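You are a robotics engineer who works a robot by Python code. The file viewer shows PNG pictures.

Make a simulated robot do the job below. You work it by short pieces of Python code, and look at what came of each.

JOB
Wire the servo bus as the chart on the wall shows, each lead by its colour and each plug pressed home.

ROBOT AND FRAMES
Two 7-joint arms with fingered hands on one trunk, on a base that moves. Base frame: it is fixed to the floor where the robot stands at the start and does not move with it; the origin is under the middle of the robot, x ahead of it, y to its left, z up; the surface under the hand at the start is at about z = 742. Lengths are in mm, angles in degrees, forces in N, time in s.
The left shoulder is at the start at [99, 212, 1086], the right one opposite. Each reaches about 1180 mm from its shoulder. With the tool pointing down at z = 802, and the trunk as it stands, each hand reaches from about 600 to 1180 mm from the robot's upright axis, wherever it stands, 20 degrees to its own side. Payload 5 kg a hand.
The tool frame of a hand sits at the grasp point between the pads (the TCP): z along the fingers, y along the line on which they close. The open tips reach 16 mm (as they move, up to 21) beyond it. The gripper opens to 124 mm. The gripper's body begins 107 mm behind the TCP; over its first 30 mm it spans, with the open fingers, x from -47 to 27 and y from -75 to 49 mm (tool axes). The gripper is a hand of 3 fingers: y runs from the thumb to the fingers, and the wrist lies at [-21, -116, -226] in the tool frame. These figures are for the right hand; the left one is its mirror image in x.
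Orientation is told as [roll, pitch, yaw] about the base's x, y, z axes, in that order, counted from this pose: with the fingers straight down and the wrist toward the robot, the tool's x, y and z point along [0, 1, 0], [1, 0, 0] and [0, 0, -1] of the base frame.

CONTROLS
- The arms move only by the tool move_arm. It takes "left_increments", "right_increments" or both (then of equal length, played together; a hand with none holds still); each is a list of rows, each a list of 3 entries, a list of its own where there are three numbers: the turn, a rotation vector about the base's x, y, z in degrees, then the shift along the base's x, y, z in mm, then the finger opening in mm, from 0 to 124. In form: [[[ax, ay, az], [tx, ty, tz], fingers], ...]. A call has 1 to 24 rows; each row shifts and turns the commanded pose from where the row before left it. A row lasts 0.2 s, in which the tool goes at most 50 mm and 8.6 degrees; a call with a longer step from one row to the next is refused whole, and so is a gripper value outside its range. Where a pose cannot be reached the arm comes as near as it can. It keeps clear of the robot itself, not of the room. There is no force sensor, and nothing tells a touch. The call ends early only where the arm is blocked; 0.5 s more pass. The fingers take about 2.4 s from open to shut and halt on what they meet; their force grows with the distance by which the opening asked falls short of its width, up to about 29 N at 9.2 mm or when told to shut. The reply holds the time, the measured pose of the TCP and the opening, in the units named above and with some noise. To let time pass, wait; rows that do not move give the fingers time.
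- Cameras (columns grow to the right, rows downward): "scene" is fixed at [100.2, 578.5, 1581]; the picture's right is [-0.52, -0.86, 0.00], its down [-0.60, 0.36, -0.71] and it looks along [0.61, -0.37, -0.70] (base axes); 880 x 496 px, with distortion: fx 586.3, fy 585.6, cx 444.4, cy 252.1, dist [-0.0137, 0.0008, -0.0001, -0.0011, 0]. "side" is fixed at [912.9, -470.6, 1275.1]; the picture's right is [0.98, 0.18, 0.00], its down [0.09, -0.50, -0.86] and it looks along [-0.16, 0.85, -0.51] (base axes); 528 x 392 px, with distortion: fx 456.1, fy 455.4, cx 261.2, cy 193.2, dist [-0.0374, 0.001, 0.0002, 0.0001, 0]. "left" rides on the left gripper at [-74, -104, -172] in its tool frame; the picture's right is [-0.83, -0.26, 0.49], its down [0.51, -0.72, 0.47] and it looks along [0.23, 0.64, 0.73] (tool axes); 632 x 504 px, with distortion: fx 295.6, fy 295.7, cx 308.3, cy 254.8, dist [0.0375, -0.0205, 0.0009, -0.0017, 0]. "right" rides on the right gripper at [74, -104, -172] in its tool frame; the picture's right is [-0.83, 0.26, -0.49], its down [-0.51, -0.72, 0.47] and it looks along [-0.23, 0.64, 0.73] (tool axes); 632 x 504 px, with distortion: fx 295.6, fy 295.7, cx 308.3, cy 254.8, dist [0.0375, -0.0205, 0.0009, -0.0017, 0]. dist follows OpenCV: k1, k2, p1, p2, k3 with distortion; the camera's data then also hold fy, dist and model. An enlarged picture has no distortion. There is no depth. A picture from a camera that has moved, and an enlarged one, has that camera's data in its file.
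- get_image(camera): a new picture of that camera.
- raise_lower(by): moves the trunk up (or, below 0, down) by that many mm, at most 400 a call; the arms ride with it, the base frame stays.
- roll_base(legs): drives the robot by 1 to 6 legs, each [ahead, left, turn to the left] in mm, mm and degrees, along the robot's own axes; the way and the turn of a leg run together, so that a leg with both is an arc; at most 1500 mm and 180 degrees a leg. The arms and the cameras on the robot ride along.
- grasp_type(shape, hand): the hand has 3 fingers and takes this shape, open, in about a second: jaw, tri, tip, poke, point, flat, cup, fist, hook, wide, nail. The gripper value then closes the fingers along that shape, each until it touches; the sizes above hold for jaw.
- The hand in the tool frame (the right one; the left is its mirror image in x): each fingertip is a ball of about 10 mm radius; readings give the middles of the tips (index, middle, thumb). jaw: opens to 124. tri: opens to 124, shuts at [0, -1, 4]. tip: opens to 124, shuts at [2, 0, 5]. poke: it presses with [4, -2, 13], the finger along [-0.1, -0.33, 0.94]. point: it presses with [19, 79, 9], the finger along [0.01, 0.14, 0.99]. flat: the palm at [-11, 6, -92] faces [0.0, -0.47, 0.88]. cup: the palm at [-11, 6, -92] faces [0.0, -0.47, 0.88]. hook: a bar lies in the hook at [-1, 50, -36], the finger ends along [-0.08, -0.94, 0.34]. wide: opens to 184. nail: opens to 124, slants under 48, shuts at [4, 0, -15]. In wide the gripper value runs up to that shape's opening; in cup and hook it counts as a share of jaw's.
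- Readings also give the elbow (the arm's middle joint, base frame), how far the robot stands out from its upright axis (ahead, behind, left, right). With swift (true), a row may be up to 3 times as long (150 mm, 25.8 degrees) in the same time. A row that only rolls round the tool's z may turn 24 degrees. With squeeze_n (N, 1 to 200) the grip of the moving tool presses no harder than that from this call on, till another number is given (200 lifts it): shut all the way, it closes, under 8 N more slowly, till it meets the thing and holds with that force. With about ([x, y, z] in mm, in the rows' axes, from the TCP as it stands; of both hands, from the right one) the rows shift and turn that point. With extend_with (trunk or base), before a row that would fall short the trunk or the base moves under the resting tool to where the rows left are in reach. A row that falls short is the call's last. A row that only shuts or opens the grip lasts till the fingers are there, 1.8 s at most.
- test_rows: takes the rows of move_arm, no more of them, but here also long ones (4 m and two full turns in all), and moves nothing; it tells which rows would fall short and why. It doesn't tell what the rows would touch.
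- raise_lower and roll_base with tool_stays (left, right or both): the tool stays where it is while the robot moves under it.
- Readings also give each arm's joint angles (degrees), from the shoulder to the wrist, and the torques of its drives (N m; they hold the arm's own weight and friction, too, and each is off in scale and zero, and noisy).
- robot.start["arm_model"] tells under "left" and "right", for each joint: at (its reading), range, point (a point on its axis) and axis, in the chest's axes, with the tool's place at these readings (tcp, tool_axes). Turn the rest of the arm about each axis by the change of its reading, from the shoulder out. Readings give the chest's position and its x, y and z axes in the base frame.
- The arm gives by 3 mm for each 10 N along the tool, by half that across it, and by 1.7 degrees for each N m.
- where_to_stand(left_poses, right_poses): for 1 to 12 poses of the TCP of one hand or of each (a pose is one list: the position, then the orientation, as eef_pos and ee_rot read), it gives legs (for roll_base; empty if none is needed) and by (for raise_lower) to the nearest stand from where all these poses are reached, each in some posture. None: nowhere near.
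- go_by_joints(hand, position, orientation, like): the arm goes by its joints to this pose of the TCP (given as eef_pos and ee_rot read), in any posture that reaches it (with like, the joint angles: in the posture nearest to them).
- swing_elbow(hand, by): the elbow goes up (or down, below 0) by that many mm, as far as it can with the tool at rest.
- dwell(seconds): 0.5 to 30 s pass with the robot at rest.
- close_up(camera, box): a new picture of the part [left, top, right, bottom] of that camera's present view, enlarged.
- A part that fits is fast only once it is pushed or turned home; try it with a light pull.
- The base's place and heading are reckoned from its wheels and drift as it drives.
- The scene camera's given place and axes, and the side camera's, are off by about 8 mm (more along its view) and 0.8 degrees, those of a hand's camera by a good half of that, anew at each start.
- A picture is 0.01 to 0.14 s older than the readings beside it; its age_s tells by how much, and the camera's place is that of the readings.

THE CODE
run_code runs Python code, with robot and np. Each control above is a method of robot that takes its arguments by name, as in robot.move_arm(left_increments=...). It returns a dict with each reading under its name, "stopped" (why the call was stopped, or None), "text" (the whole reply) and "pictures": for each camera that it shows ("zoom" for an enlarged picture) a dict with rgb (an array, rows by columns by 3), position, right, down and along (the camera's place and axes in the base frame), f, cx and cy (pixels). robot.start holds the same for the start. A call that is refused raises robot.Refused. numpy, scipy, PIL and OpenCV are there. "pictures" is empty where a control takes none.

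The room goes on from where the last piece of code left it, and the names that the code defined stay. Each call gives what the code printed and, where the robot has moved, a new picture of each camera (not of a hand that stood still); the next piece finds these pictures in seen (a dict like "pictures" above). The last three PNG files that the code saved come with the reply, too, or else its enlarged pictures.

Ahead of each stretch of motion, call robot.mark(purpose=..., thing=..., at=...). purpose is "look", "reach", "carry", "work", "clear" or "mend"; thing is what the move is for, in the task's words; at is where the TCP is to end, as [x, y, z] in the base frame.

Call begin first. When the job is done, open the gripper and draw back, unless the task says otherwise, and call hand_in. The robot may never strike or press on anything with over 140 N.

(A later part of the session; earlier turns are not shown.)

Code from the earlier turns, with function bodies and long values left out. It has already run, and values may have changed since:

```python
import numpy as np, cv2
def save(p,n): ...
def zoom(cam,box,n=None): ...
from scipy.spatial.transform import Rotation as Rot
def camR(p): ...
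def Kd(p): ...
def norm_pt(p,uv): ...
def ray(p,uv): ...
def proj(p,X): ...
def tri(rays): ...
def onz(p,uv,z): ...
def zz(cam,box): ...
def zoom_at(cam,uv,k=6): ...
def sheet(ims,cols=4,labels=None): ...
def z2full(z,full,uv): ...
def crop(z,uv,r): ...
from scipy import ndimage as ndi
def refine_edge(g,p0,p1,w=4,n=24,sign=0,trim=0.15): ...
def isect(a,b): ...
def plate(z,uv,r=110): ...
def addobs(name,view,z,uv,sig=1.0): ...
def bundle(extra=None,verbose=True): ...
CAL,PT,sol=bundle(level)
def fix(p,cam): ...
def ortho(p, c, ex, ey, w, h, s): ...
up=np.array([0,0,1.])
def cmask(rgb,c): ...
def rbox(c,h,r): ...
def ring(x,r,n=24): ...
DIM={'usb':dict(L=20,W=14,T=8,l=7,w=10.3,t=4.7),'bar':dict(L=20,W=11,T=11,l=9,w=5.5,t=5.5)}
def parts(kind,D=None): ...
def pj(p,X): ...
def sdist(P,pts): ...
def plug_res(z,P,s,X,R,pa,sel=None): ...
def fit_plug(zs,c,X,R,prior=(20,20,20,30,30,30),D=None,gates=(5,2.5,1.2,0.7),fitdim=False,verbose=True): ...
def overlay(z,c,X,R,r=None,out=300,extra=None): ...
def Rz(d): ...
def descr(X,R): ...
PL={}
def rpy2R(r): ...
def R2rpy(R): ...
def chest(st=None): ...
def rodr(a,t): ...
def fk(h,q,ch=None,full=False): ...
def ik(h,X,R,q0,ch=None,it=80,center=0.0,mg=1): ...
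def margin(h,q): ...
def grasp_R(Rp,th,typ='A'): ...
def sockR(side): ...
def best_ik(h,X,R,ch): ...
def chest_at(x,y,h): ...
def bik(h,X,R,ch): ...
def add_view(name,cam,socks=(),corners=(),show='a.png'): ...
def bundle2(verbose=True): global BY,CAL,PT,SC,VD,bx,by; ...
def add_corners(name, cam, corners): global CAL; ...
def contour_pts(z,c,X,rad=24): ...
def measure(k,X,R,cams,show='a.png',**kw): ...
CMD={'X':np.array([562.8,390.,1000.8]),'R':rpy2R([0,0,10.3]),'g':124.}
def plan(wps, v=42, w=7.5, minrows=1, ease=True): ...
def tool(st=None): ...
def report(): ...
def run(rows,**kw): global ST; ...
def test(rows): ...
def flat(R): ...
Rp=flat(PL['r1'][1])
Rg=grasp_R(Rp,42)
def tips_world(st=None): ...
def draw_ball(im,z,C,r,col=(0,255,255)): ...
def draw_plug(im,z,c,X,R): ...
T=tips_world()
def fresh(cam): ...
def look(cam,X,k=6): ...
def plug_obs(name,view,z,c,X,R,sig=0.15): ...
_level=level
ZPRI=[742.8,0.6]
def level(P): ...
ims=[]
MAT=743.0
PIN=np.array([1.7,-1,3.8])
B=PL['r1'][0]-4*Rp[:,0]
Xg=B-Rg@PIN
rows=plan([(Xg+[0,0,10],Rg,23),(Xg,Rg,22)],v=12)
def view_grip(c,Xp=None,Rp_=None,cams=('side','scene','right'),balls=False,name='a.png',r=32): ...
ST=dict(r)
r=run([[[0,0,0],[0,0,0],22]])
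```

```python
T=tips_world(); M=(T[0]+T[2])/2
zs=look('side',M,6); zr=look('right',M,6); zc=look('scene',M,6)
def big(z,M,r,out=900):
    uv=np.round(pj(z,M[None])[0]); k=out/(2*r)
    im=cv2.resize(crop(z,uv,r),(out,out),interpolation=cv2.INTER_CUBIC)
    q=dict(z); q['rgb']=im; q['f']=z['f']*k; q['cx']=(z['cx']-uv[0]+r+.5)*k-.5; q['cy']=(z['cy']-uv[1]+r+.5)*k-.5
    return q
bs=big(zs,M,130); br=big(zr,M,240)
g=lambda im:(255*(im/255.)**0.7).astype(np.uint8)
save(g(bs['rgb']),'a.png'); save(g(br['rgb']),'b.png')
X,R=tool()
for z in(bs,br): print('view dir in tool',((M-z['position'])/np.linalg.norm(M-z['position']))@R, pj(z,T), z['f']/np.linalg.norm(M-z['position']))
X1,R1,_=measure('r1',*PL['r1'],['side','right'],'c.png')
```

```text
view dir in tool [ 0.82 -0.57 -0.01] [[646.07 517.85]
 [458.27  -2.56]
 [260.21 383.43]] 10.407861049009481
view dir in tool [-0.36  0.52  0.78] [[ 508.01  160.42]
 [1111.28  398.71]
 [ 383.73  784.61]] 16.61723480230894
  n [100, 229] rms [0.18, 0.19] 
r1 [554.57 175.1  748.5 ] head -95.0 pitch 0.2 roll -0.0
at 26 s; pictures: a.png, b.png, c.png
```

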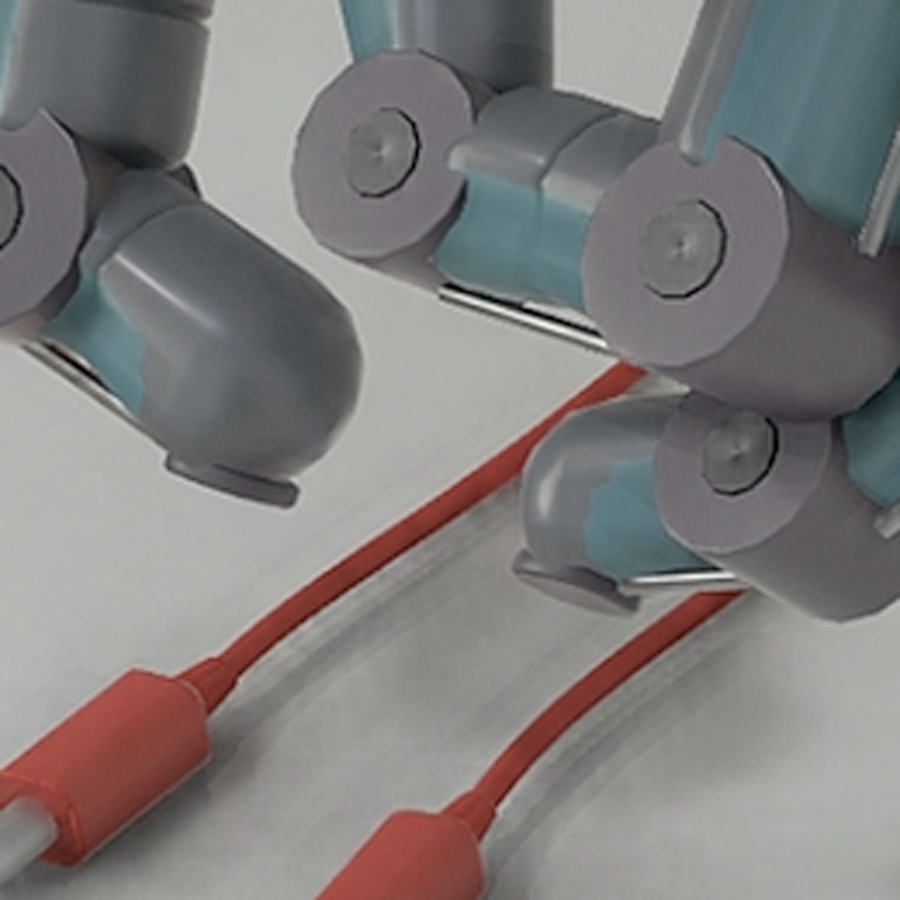

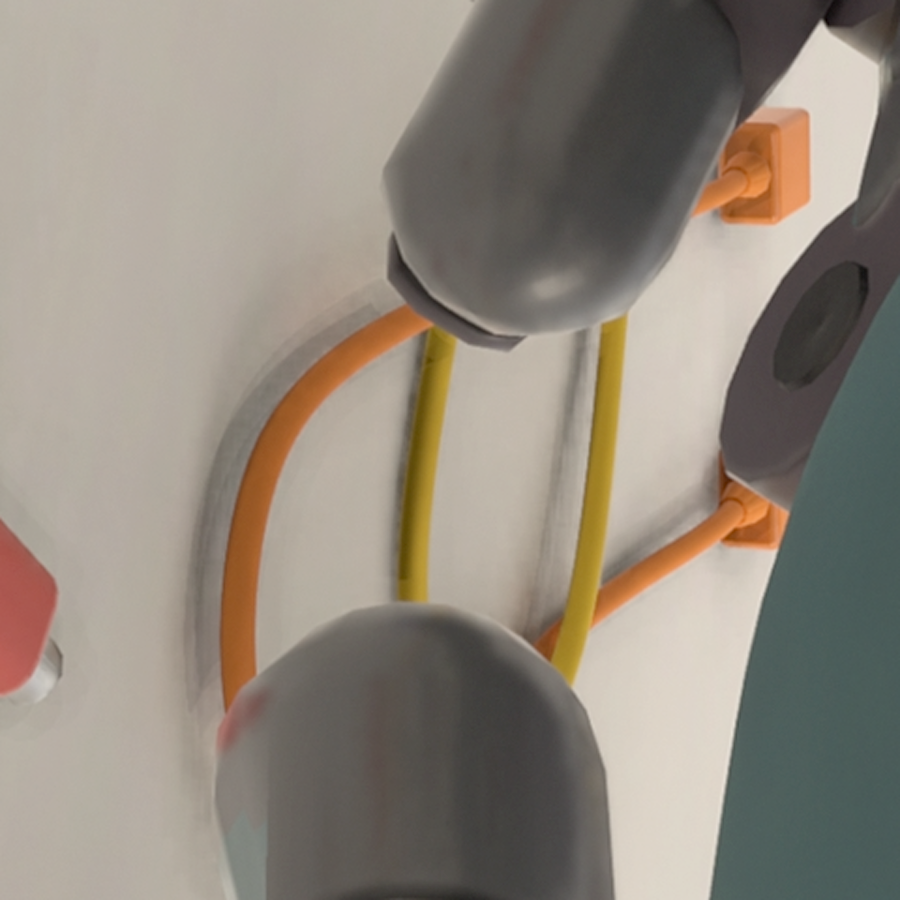

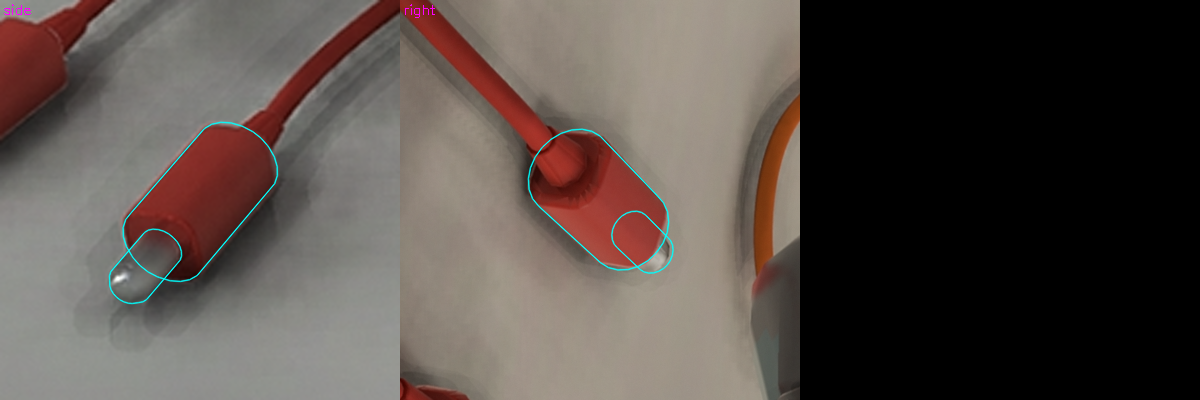

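```python
PL['r1']=(X1,R1)
NP=np.array([4.0,-0.4,-15.5])
def grasp_pose(X,Rp,th=42,back=4,h=9.3,typ='A',pitch=1.5):
    Rp=flat(Rp); Rg=grasp_R(Rp,th,typ)
    ax=np.cross(Rg[:,1],up); Rg=Rot.from_rotvec(np.radians(pitch)*ax/np.linalg.norm(ax)).as_matrix()@Rg
    B=X-back*Rp[:,0]; B[2]=MAT+h
    return B-Rg@NP,Rg
Xg,Rg=grasp_pose(X1,R1); print(Xg,R2rpy(Rg),Xg+np.array(ST['right_fingertips'])@Rg.T)
robot.mark(purpose='reach',thing='red lead, first plug',at=Xg.tolist())
r=run(plan([(Xg+[0,0,12],Rg,22),(Xg,Rg,22)],v=12))
print(tips_world())
view_grip('r',X1,R1,name='a.png',r=36)
```

```text
[554.38 165.74 743.47] [-42.    -1.5   -4.99] [[576.58 177.48 751.54]
 [551.5  193.53 792.79]
 [533.24 180.69 753.2 ]]
t 27.4 tcp [554.  167.4 746.6] rpy [-41.8, -1.0, -5.2] err [-0.38  1.66  3.13] [ 0.24  0.48 -0.2 ] w 22.3 tips [[5.1, 21.3, -14.7], [-12.7, -4.0, -55.1], [0.9, -21.0, -16.3]]
   q [141.8, 19.0, -129.5, 114.2, 63.4, -100.7, 97.8] tau [26.23, 3.08, 14.64, 0.81, 0.04, 0.04, 0.42] elbow [474.2, -42.9, 1192.4] chest [-44.8, 210.5, 1100.7] stopped None
[[576.31 179.03 754.53]
 [551.63 194.99 796.06]
 [533.93 180.81 757.78]]
at 28 s; pictures: scene, right, side, a.png
```

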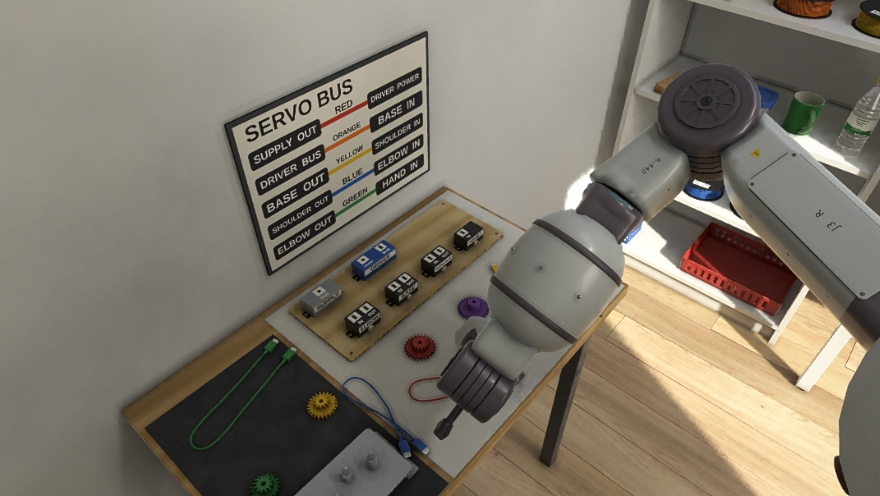

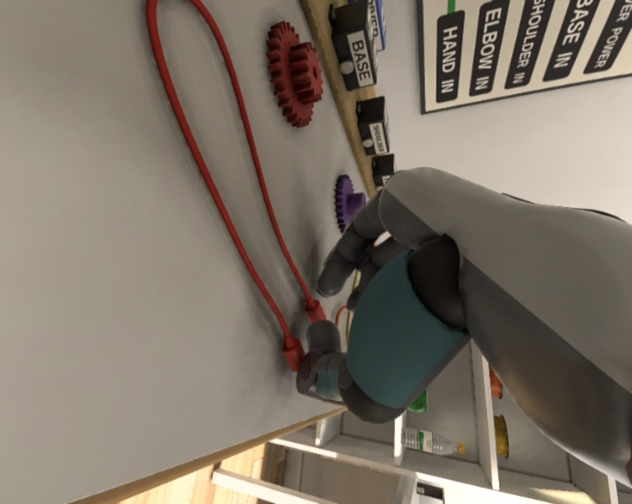

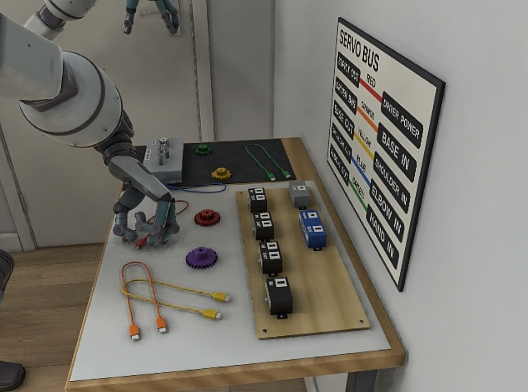

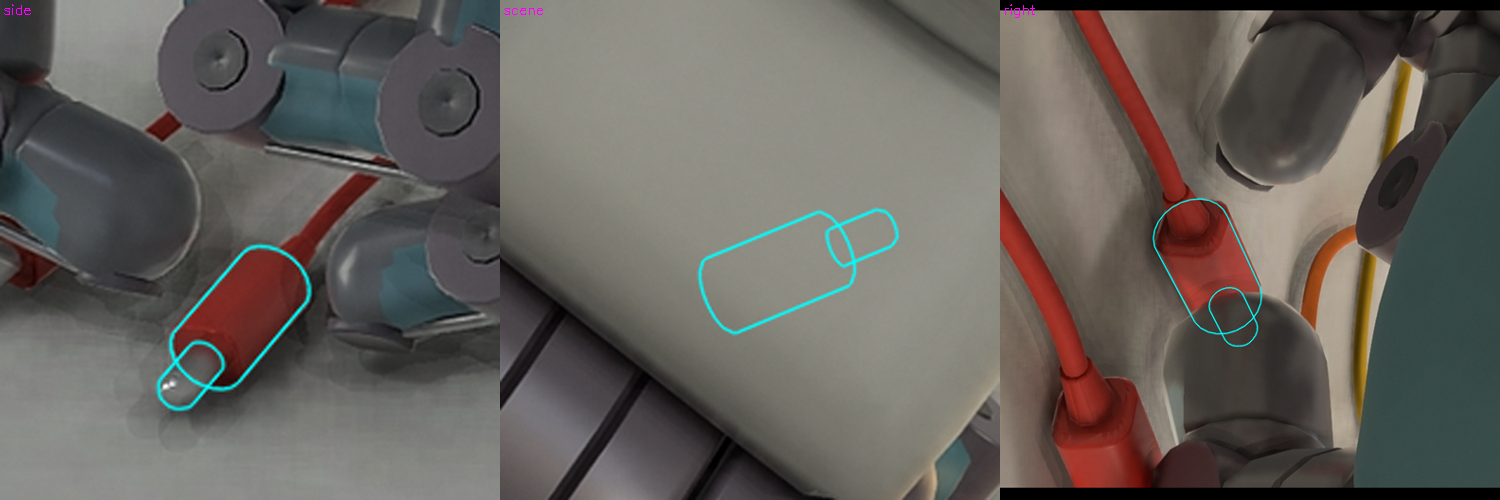

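```python
yv=Rg[:,1].copy(); yv[2]=0
robot.mark(purpose='reach',thing='red lead, first plug',at=(Xg+9*yv).tolist())
r=run(plan([(Xg+[0,0,6],Rg,20),(Xg+[0,0,6]+8*yv,Rg,15),(Xg+9*yv+[0,0,1],Rg,15)],v=4))
print(tips_world())
view_grip('r',X1,R1,name='a.png',r=36,cams=('side','right'))
```

```text
t 29.7 tcp [564.1 166.  745.2] rpy [-42.0, -1.4, -5.1] err [0.75 1.04 0.73] [ 0.01  0.1  -0.11] w 15.2 tips [[5.5, 18.2, -14.4], [-12.8, -4.0, -56.7], [2.2, -19.4, -17.3]]
   q [143.3, 18.8, -130.2, 113.7, 63.8, -100.1, 97.3] tau [28.94, 1.75, 15.03, 0.22, -0.87, -0.64, 0.33] elbow [471.5, -40.1, 1193.3] chest [-43.3, 210.2, 1092.5] stopped None
[[583.27 178.07 752.66]
 [561.41 194.78 795.79]
 [545.68 180.91 756.11]]
at 30 s; pictures: scene, right, side, a.png
```

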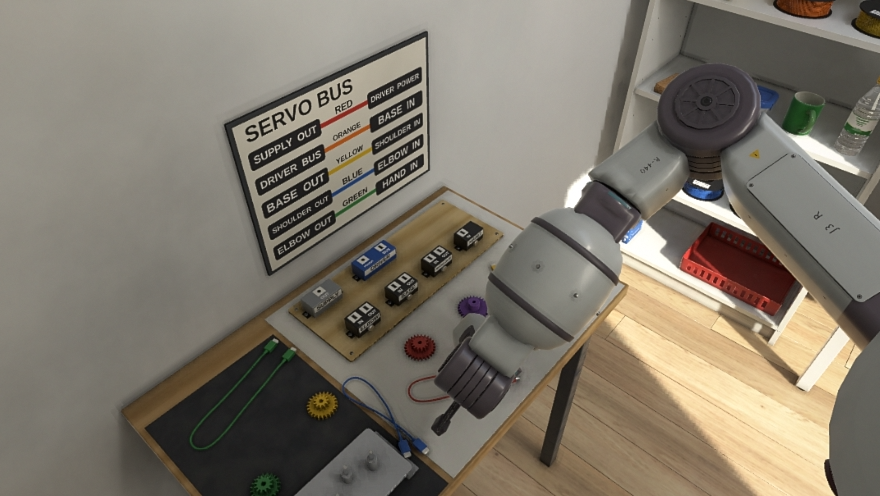

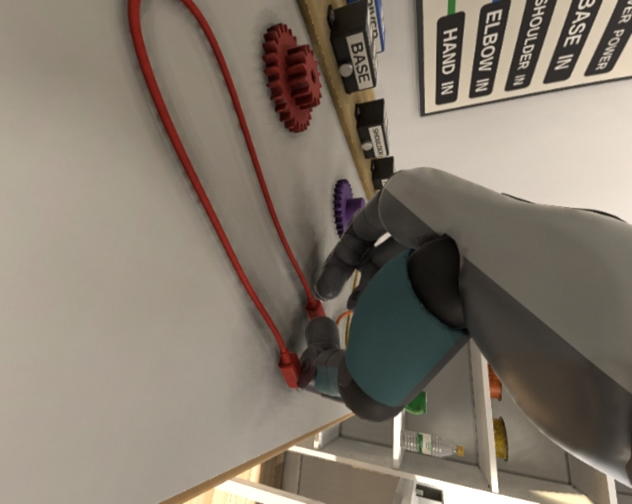

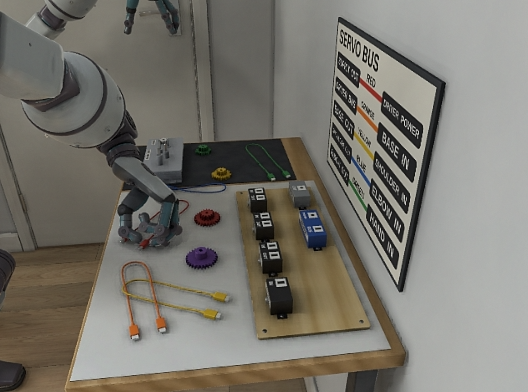

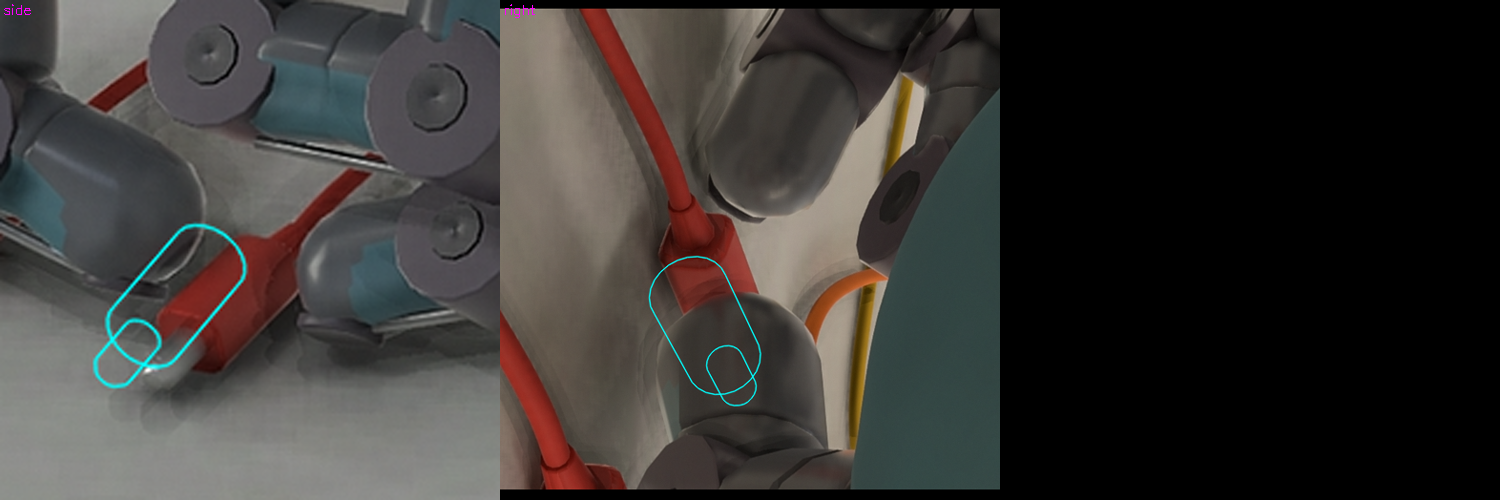

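```python
r=run([[[0,0,0],[0,0,-2],15],[[0,0,0],[0,0,0],0]],squeeze_n=5)
print(tips_world())
view_grip('r',name='a.png',r=28,cams=('side','right'))
```

```text
t 31.4 tcp [566.  166.3 745. ] rpy [-41.9, -1.8, -5.2] err [2.65 1.34 2.53] [ 0.07 -0.31 -0.21] w 5.0 tips [[6.3, 12.3, -15.1], [-13.6, -4.6, -63.6], [3.2, -12.1, -17.4]]
   q [143.2, 18.7, -130.2, 113.6, 63.6, -100.2, 97.6] tau [26.01, 1.86, 15.61, 1.83, 0.38, 0.38, 0.51] elbow [474.1, -38.8, 1194.2] chest [-43.5, 210.2, 1092.5] stopped None
[[579.36 179.92 752.41]
 [562.59 199.1  801.25]
 [554.89 181.37 755.43]]
at 32 s; pictures: scene, right, side, a.png
```

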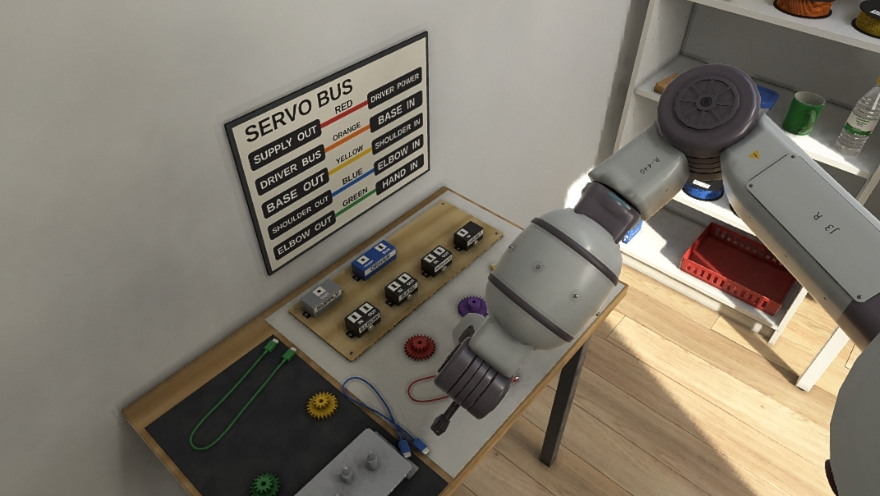

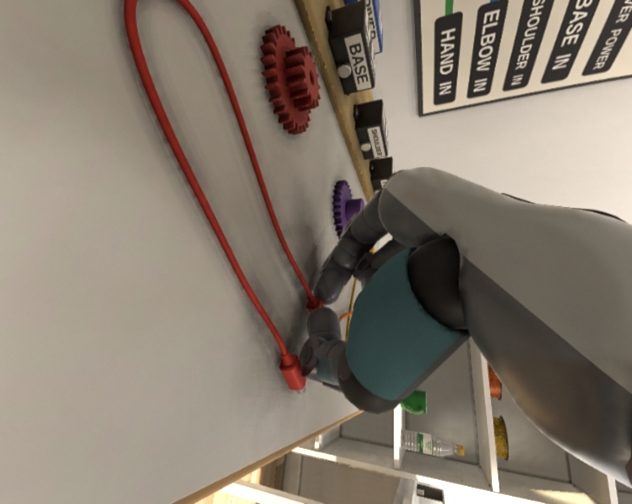

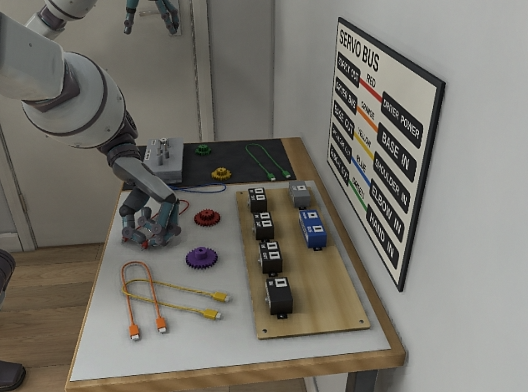

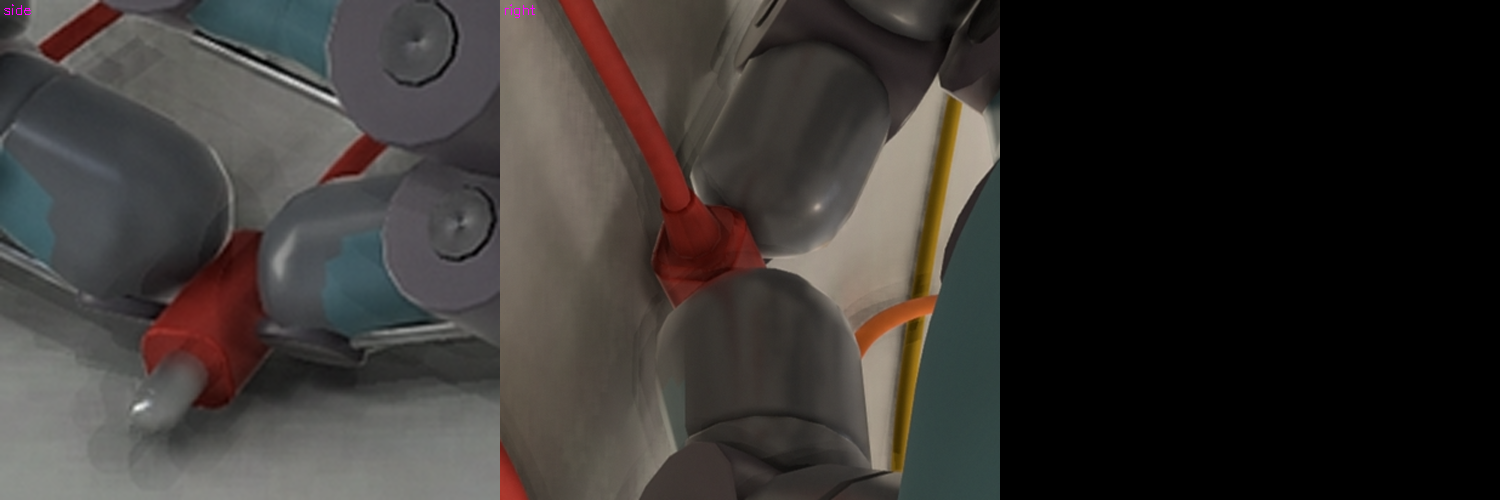

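```python
robot.mark(purpose='carry',thing='red lead, first plug',at=(CMD['X']+[0,0,32]).tolist())
r=run([[[0,0,0],[0,0,8],0]]*4)
print(tips_world())
view_grip('r',name='a.png',r=28,cams=('side','right'))
```

```text
t 34.3 tcp [563.2 166.4 774. ] rpy [-42.1, -1.6, -5.2] err [-0.15  1.44 -0.47] [-0.11 -0.09 -0.21] w 0.1 tips [[6.8, 7.2, -14.5], [-12.9, -5.6, -61.4], [4.0, -9.1, -17.2]]
   q [145.2, 19.7, -128.8, 114.9, 65.1, -101.2, 95.9] tau [29.93, 2.99, 16.39, 0.15, -1.1, -0.92, 0.19] elbow [469.9, -48.3, 1210.9] chest [-43.2, 210.2, 1095.1] stopped None
[[571.53 180.47 780.4 ]
 [558.98 198.51 828.03]
 [555.17 181.69 783.82]]
at 34 s; pictures: scene, right, side, a.png
```

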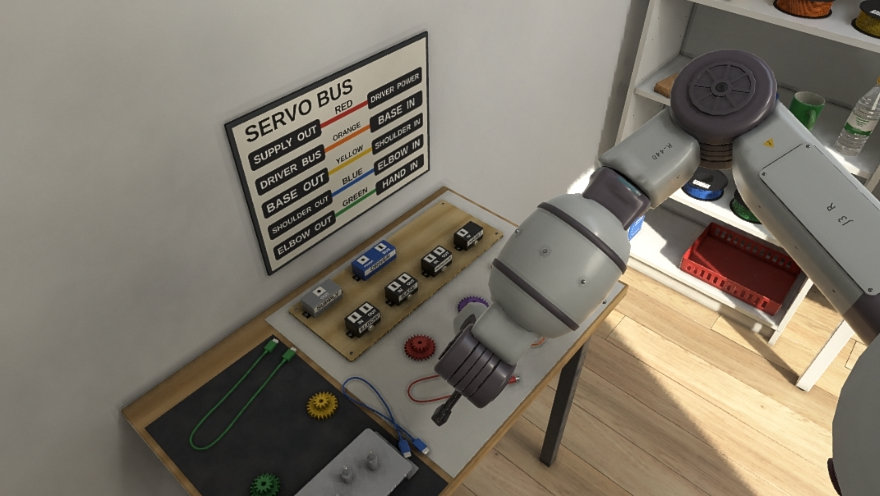

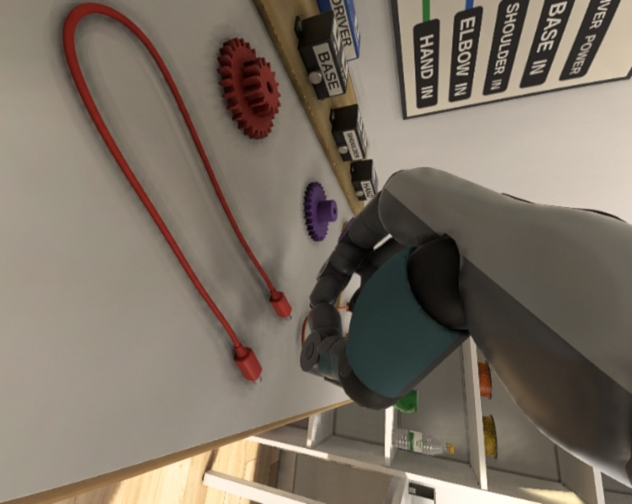

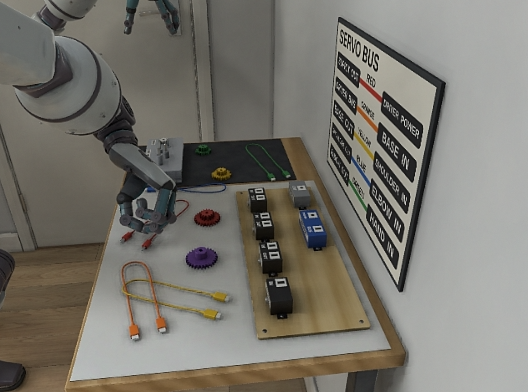

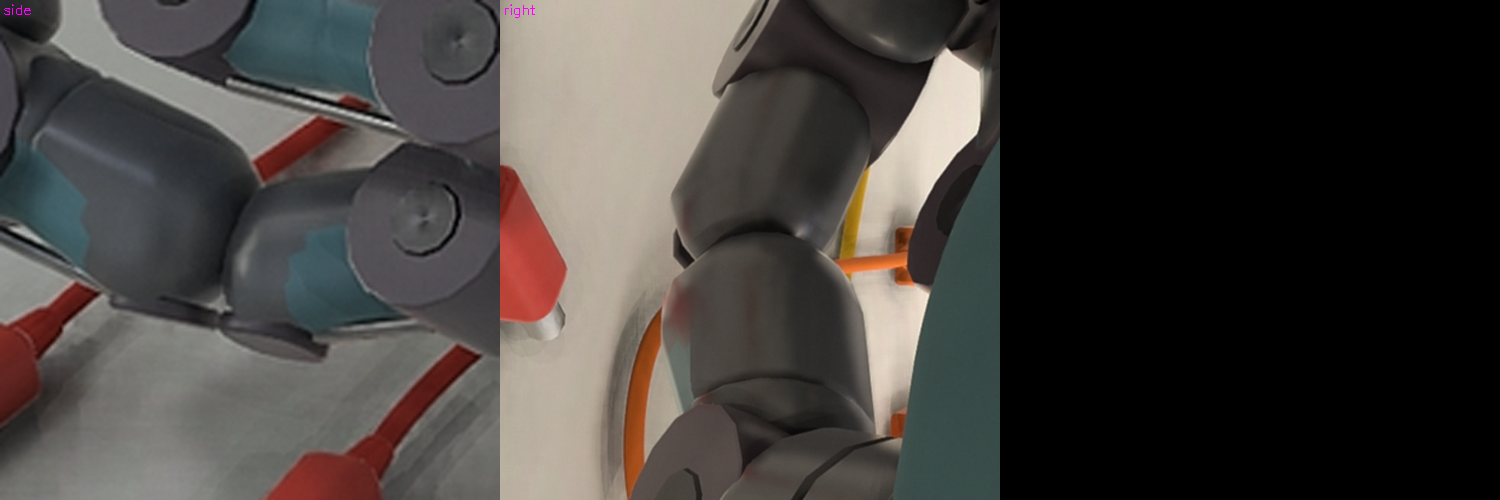

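```python
T=tips_world(); M=(T[0]+T[2])/2
Xa=np.array([565,175,748.5]); Xb=np.array([518,190,748.5])
za=look('right',Xa,6); zb=look('right',Xb,6); zs=look('side',(Xa+Xb)/2,6)
gam=lambda im:(255*(im/255.)**0.65).astype(np.uint8)
save(gam(sheet([big(za,Xa,170,600)['rgb'],big(zb,Xb,170,600)['rgb']],2)),'a.png')
save(gam(cv2.resize(zs['rgb'],None,fx=2.4,fy=2.4,interpolation=cv2.INTER_CUBIC)),'b.png')
X1,R1,_=measure('r1',Xa,R1,['side','right'],None); X2,R2,_=measure('r2',Xb,PL['r2'][1],['side','right'],None)
```

```text
n [100, 277] rms [0.22, 0.21] 
r1 [566.29 175.55 747.84] head -95.9 pitch -0.1 roll -0.0
  n [104, 356] rms [0.16, 0.21] 
r2 [517.6  191.89 747.99] head -104.6 pitch 0.0 roll 0.0
at 34 s; pictures: a.png, b.png
```

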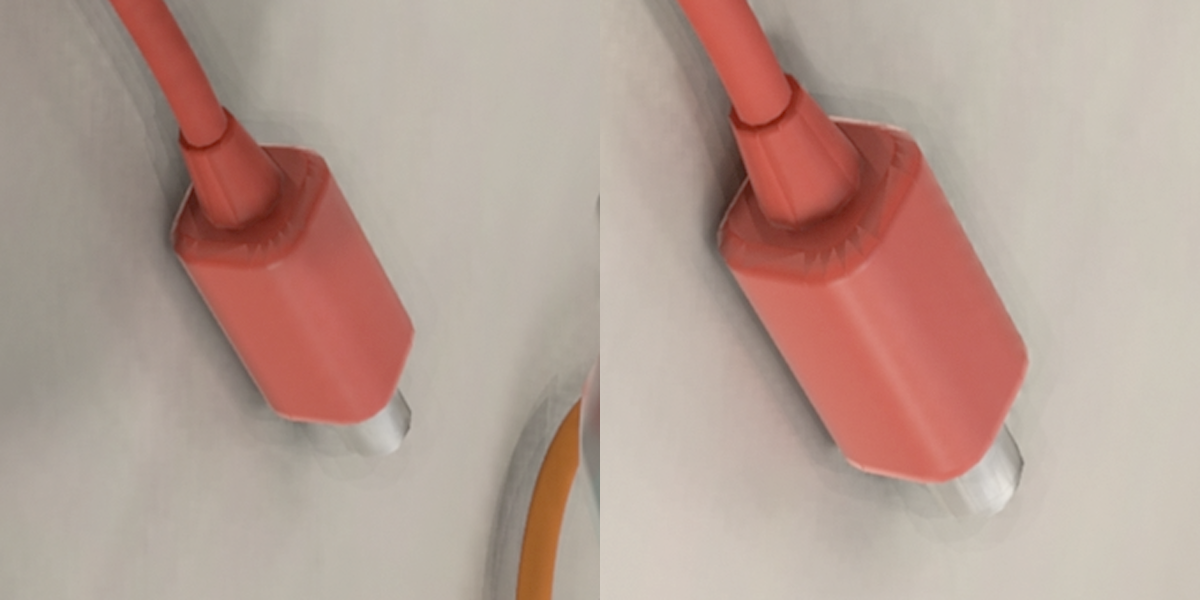

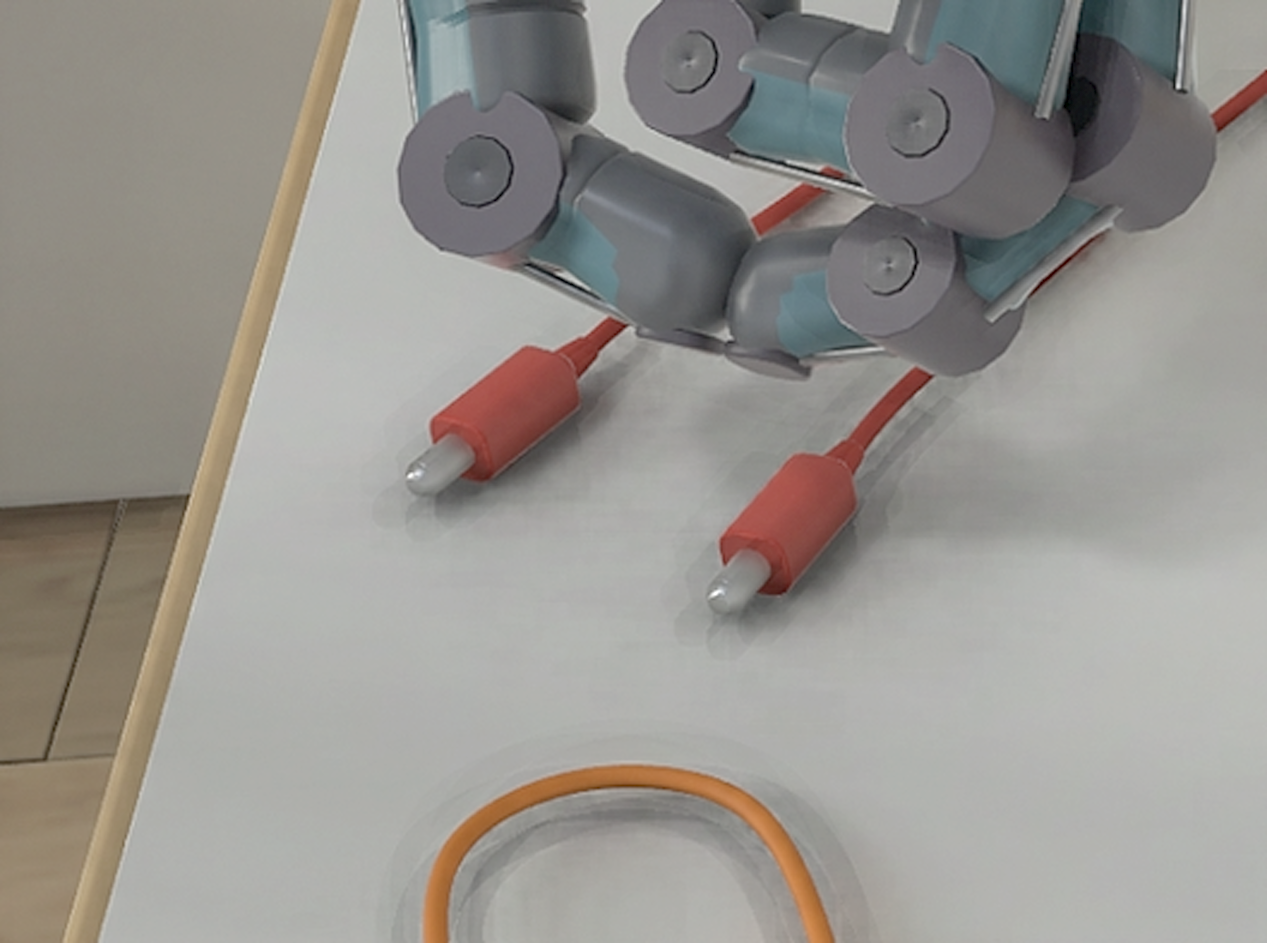

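```python
DIM['bar']=dict(L=19.8,W=9.4,T=9.4,l=8.6,w=5.5,t=5.5)
def parts(kind,D=None):
    D=D or DIM[kind];L=D['L']
    if kind=='usb':
        body=rbox([0,0,0],[L/2,D['W']/2,D['T']/2],1.0); tip=rbox([L/2+D['l']/2,0,0],[D['l']/2,D['w']/2,D['t']/2],0.4)
    else:
        rr=2.3; a=np.radians(np.arange(0,91,22.5)); body=[]
        for x,ins in((-L/2,.6),(-L/2+.6,0),(L/2-.6,0),(L/2,.6)):
            for sy in(-1,1):
                for sz in(-1,1): body.append(np.c_[np.full(len(a),x),sy*(D['W']/2-rr+(rr-ins)*np.cos(a)),sz*(D['T']/2-rr+(rr-ins)*np.sin(a))])
        body=np.vstack(body); tip=np.vstack([ring(L/2,D['w']/2),ring(L/2+D['l']-1.2,D['w']/2),ring(L/2+D['l'],D['w']/2-1)])
    return body,tip,np.vstack([ring(-L/2,3.0),ring(-L/2-7,2.0)])
X1,R1,_=measure('r1',X1,flat(R1),['side','right'],'a.png',fitdim=True); X2,R2,_=measure('r2',X2,flat(R2),['side','right'],None,fitdim=True)
def down_pose(X,Rp,fwd=0,zt=733.5,typ='A'):
    Rp=flat(Rp); Rg=grasp_R(Rp,0,typ); B=X+fwd*Rp[:,0]; P=B-Rg@np.array([3.2,-0.3,0]); P[2]=zt
    return P,Rg
Xg,Rg=down_pose(X1,R1,fwd=1); print(Xg,R2rpy(Rg))
robot.mark(purpose='mend',thing='red lead, first plug',at=Xg.tolist())
r=run(plan([(Xg+[0,0,22],Rg,19),(Xg,Rg,19)],v=14),squeeze_n=200)
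print(tips_world())
view_grip('r',X1,R1,name='b.png',r=32,balls=True)
```

```text
n [100, 279] rms [0.16, 0.17] [20.27  9.59  9.32]
r1 [566.29 175.44 747.87] head -96.2 pitch 0.2 roll 0.0
  n [104, 355] rms [0.12, 0.12] [20.17  9.48  9.38]
r2 [517.57 191.76 748.04] head -105.2 pitch -0.0 roll -0.0
[566.14 171.23 733.5 ] [ 0.    0.   -6.19]
t 36.8 tcp [568.2 172.5 736.2] rpy [0.1, 0.1, -6.1] err [2.06 1.27 2.7 ] [0.11 0.09 0.09] w 18.6 tips [[5.7, 18.9, -15.3], [-13.6, -4.0, -56.9], [1.7, -20.7, -16.7]]
   q [140.8, 43.8, -124.0, 125.9, 45.9, -73.6, 110.8] tau [24.0, -0.94, 16.95, 2.66, -1.02, -0.08, 0.26] elbow [419.2, -237.3, 1153.3] chest [-45.4, 211.4, 1094.0] stopped None
[[587.62 176.13 751.48]
 [562.87 159.29 793.08]
 [547.82 176.36 752.94]]
at 37 s; pictures: scene, right, side, a.png, b.png
```

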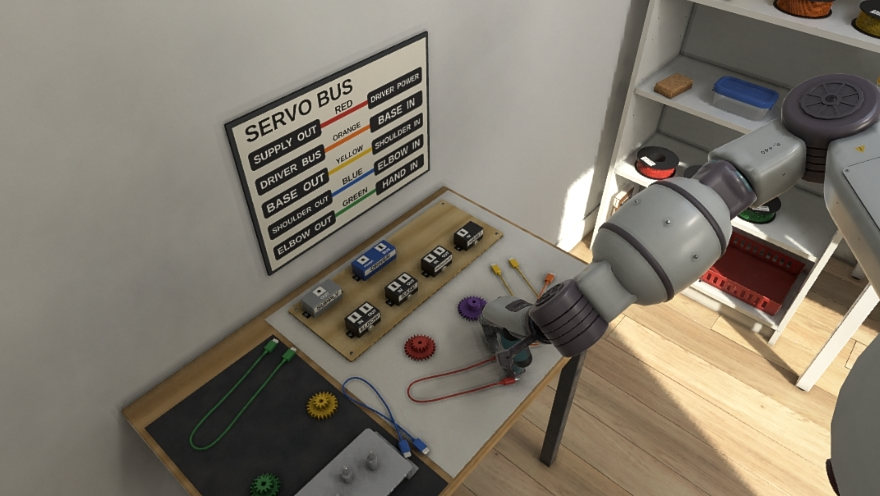

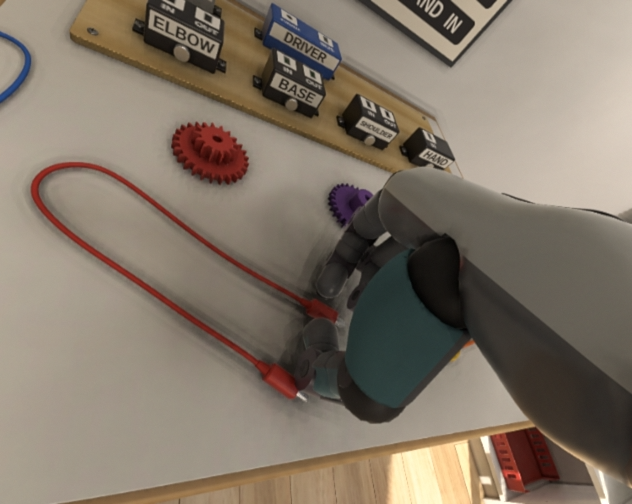

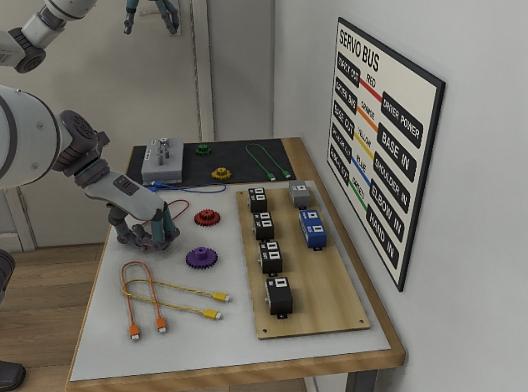

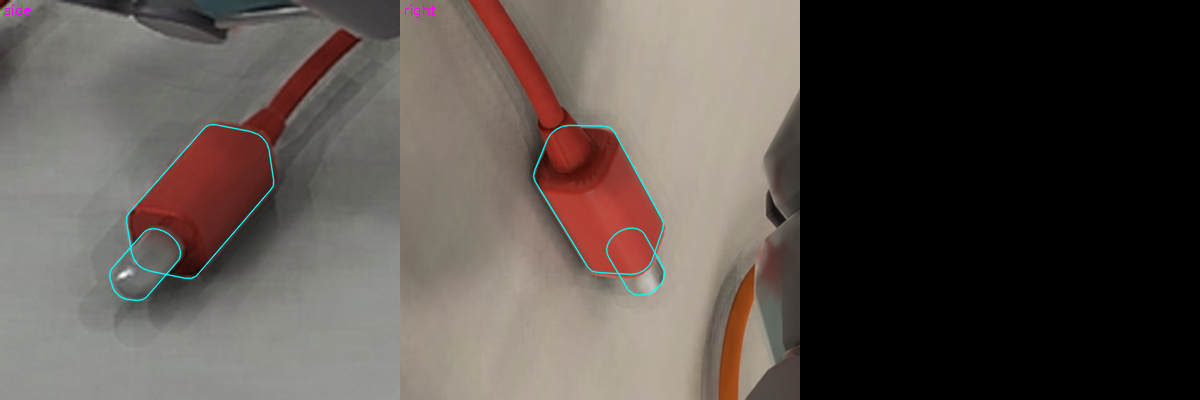

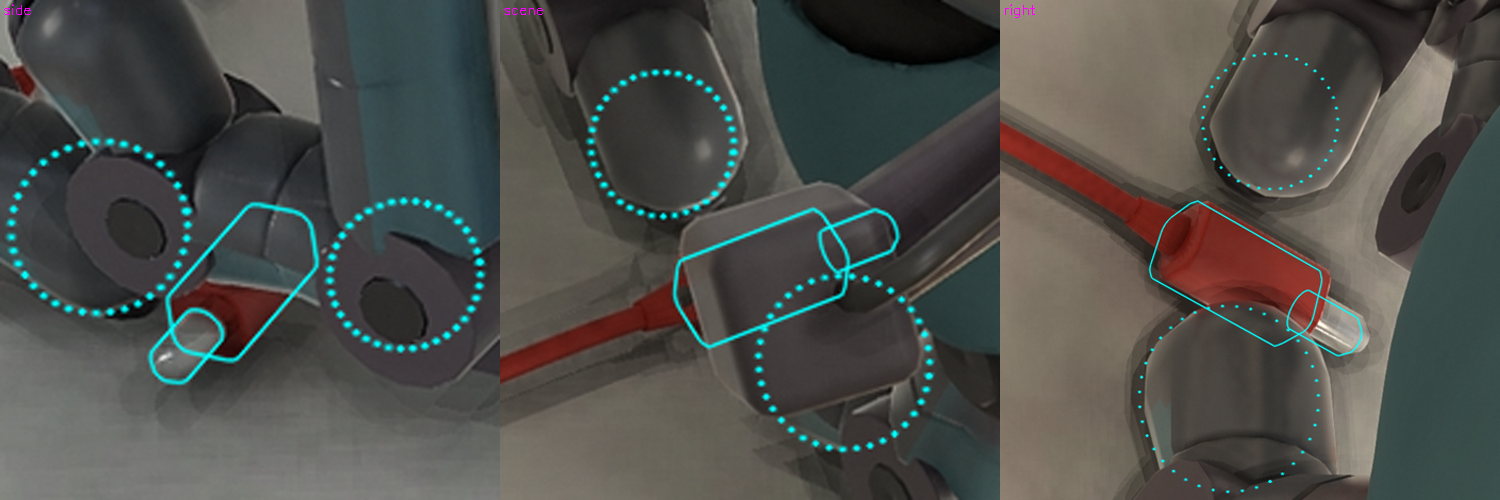

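```python
DIM['bar'].update(L=20.2,W=9.5,T=9.4)
robot.mark(purpose='reach',thing='red lead, first plug',at=Xg.tolist())
r=run([[[0,0,0],[0,0,0],0]],squeeze_n=5)
print(tips_world())
robot.mark(purpose='carry',thing='red lead, first plug',at=(CMD['X']+[0,0,32]).tolist())
r=run([[[0,0,0],[0,0,8],0]]*4)
print(tips_world())
view_grip('r',name='a.png',r=32)
```

```text
t 38.4 tcp [568.6 172.8 736.1] rpy [0.3, -0.1, -6.2] err [2.46 1.57 2.6 ] [ 0.29 -0.13 -0.01] w 5.6 tips [[6.7, 11.8, -15.1], [-12.6, -3.9, -62.9], [3.9, -13.2, -17.8]]
   q [140.7, 43.8, -124.0, 125.9, 45.7, -73.8, 111.0] tau [23.37, -1.32, 16.02, 3.04, -0.57, -0.09, 0.05] elbow [420.3, -235.7, 1151.9] chest [-45.3, 211.6, 1093.9] stopped None
[[581.02 178.11 751.26]
 [563.22 160.38 798.93]
 [555.86 178.01 753.9 ]]
t 39.6 tcp [567.  172.7 764.9] rpy [0.0, 0.0, -6.1] err [ 0.86  1.47 -0.6 ] [-0.   -0.    0.09] w 5.4 tips [[5.6, 11.5, -15.4], [-12.7, -4.4, -68.9], [3.9, -13.2, -17.8]]
   q [143.6, 44.4, -122.9, 127.0, 49.2, -74.6, 109.2] tau [24.8, -0.18, 17.62, 1.88, -1.65, -0.25, 0.21] elbow [415.9, -241.9, 1171.3] chest [-43.7, 211.1, 1093.1] stopped None
[[579.03 177.05 780.3 ]
 [561.28 160.54 833.8 ]
 [554.29 177.98 782.7 ]]
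at 40 s; pictures: scene, right, side, a.png
```

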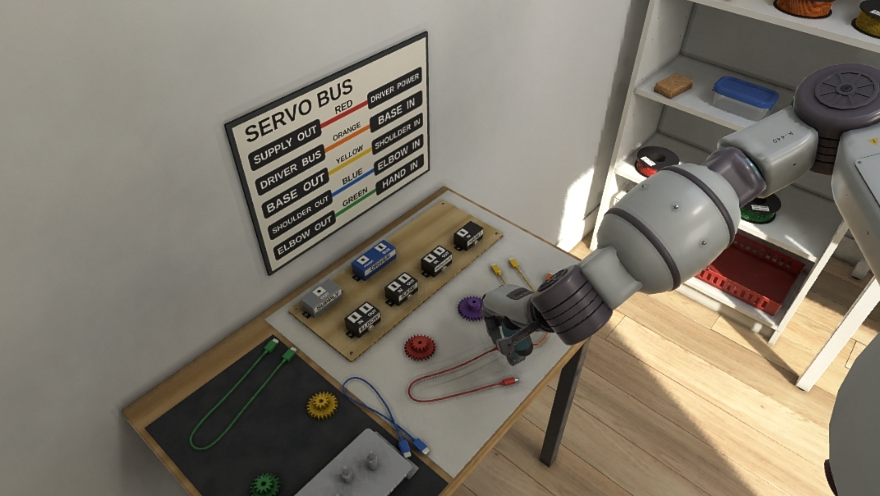

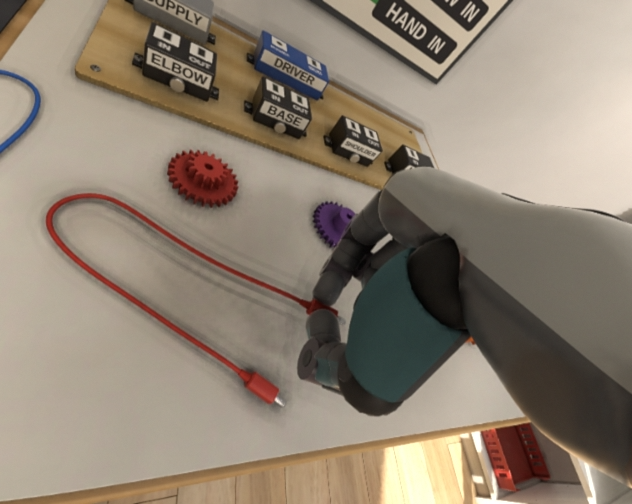

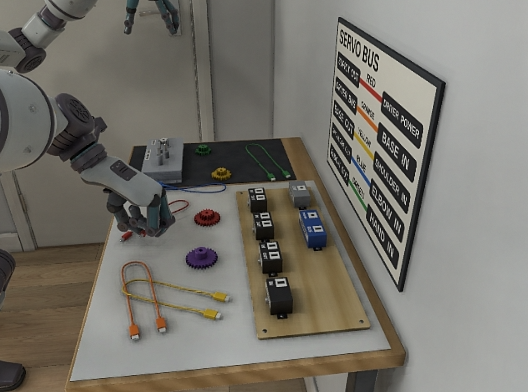

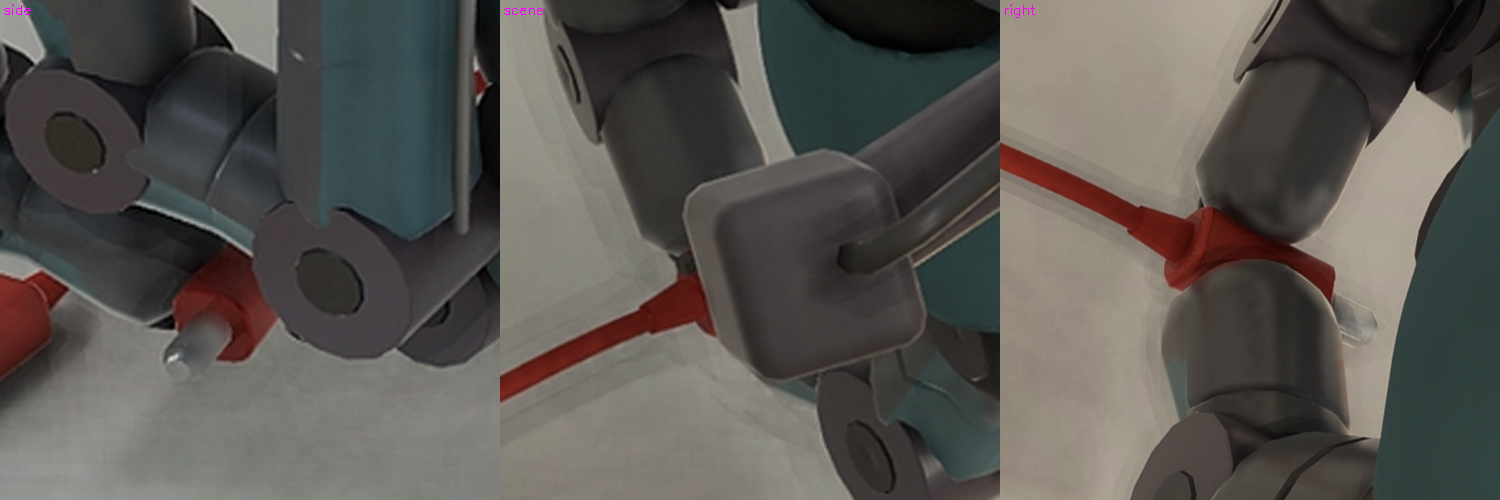

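```python
def contour_ok(z,P,X):
    return P
_contour_pts=contour_pts
OCC={'on':True}
def contour_pts(z,c,X,rad=24):
    P,s=_contour_pts(z,c,X,rad)
    if len(P)==0 or not OCC['on']: return P,s
    m=cmask(z['rgb'],c); g=ndi.gaussian_filter(m.astype(float),2); gy,gx=np.gradient(g); H,W=m.shape; I=np.clip(np.round(P).astype(int),0,[W-1,H-1])
    N=-np.c_[gx[I[:,1],I[:,0]],gy[I[:,1],I[:,0]]]; N/=np.linalg.norm(N,axis=1)[:,None]+1e-9
    O=np.clip(np.round(P+N*max(3,.7*s)).astype(int),0,[W-1,H-1])
    keep=np.ones(len(P),bool)
    for C,r in z.get('balls',[]):
        v=np.c_[(O-[z['cx'],z['cy']])/z['f'],np.ones(len(O))]@np.array([z['right'],z['down'],z['along']]); v/=np.linalg.norm(v,axis=1)[:,None]
        d=C-z['position']; keep&=np.linalg.norm(np.cross(v,d),axis=1)>r
    return P[keep],s
Xt,Rt=tool()
Rp0=np.array([-Rt[:,0],Rt[:,1],-Rt[:,2]]).T; Xp0=Xt+Rt@np.array([4.2,-0.8,-11.5])
zs=[look(c,Xp0) for c in('side','scene','right')]
Xp,Rp=fit_plug(zs,'r',Xp0,Rp0,prior=(2,2,2,8,8,8),gates=(2.5,1.2,.6,.4))
print(descr(Xp,Rp),'in tool',Rt.T@(Xp-Xt),Rt.T@Rp[:,0])
save(sheet([overlay(z,'r',Xp,Rp,out=450) for z in zs],3),'a.png')
save(zoom('side',[100,180,230,270]),'b.png'); save(zoom('scene',[390,310,550,420]),'c.png')
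```

```text
n [44, 2, 199] rms [0.16, 0.25, 0.17] 
[566.   174.41 776.76] head -94.2 pitch 3.8 roll -0.1 in tool [  1.59  -1.17 -11.86] [-1.    0.03 -0.07]
at 40 s; pictures: a.png, b.png, c.png
```

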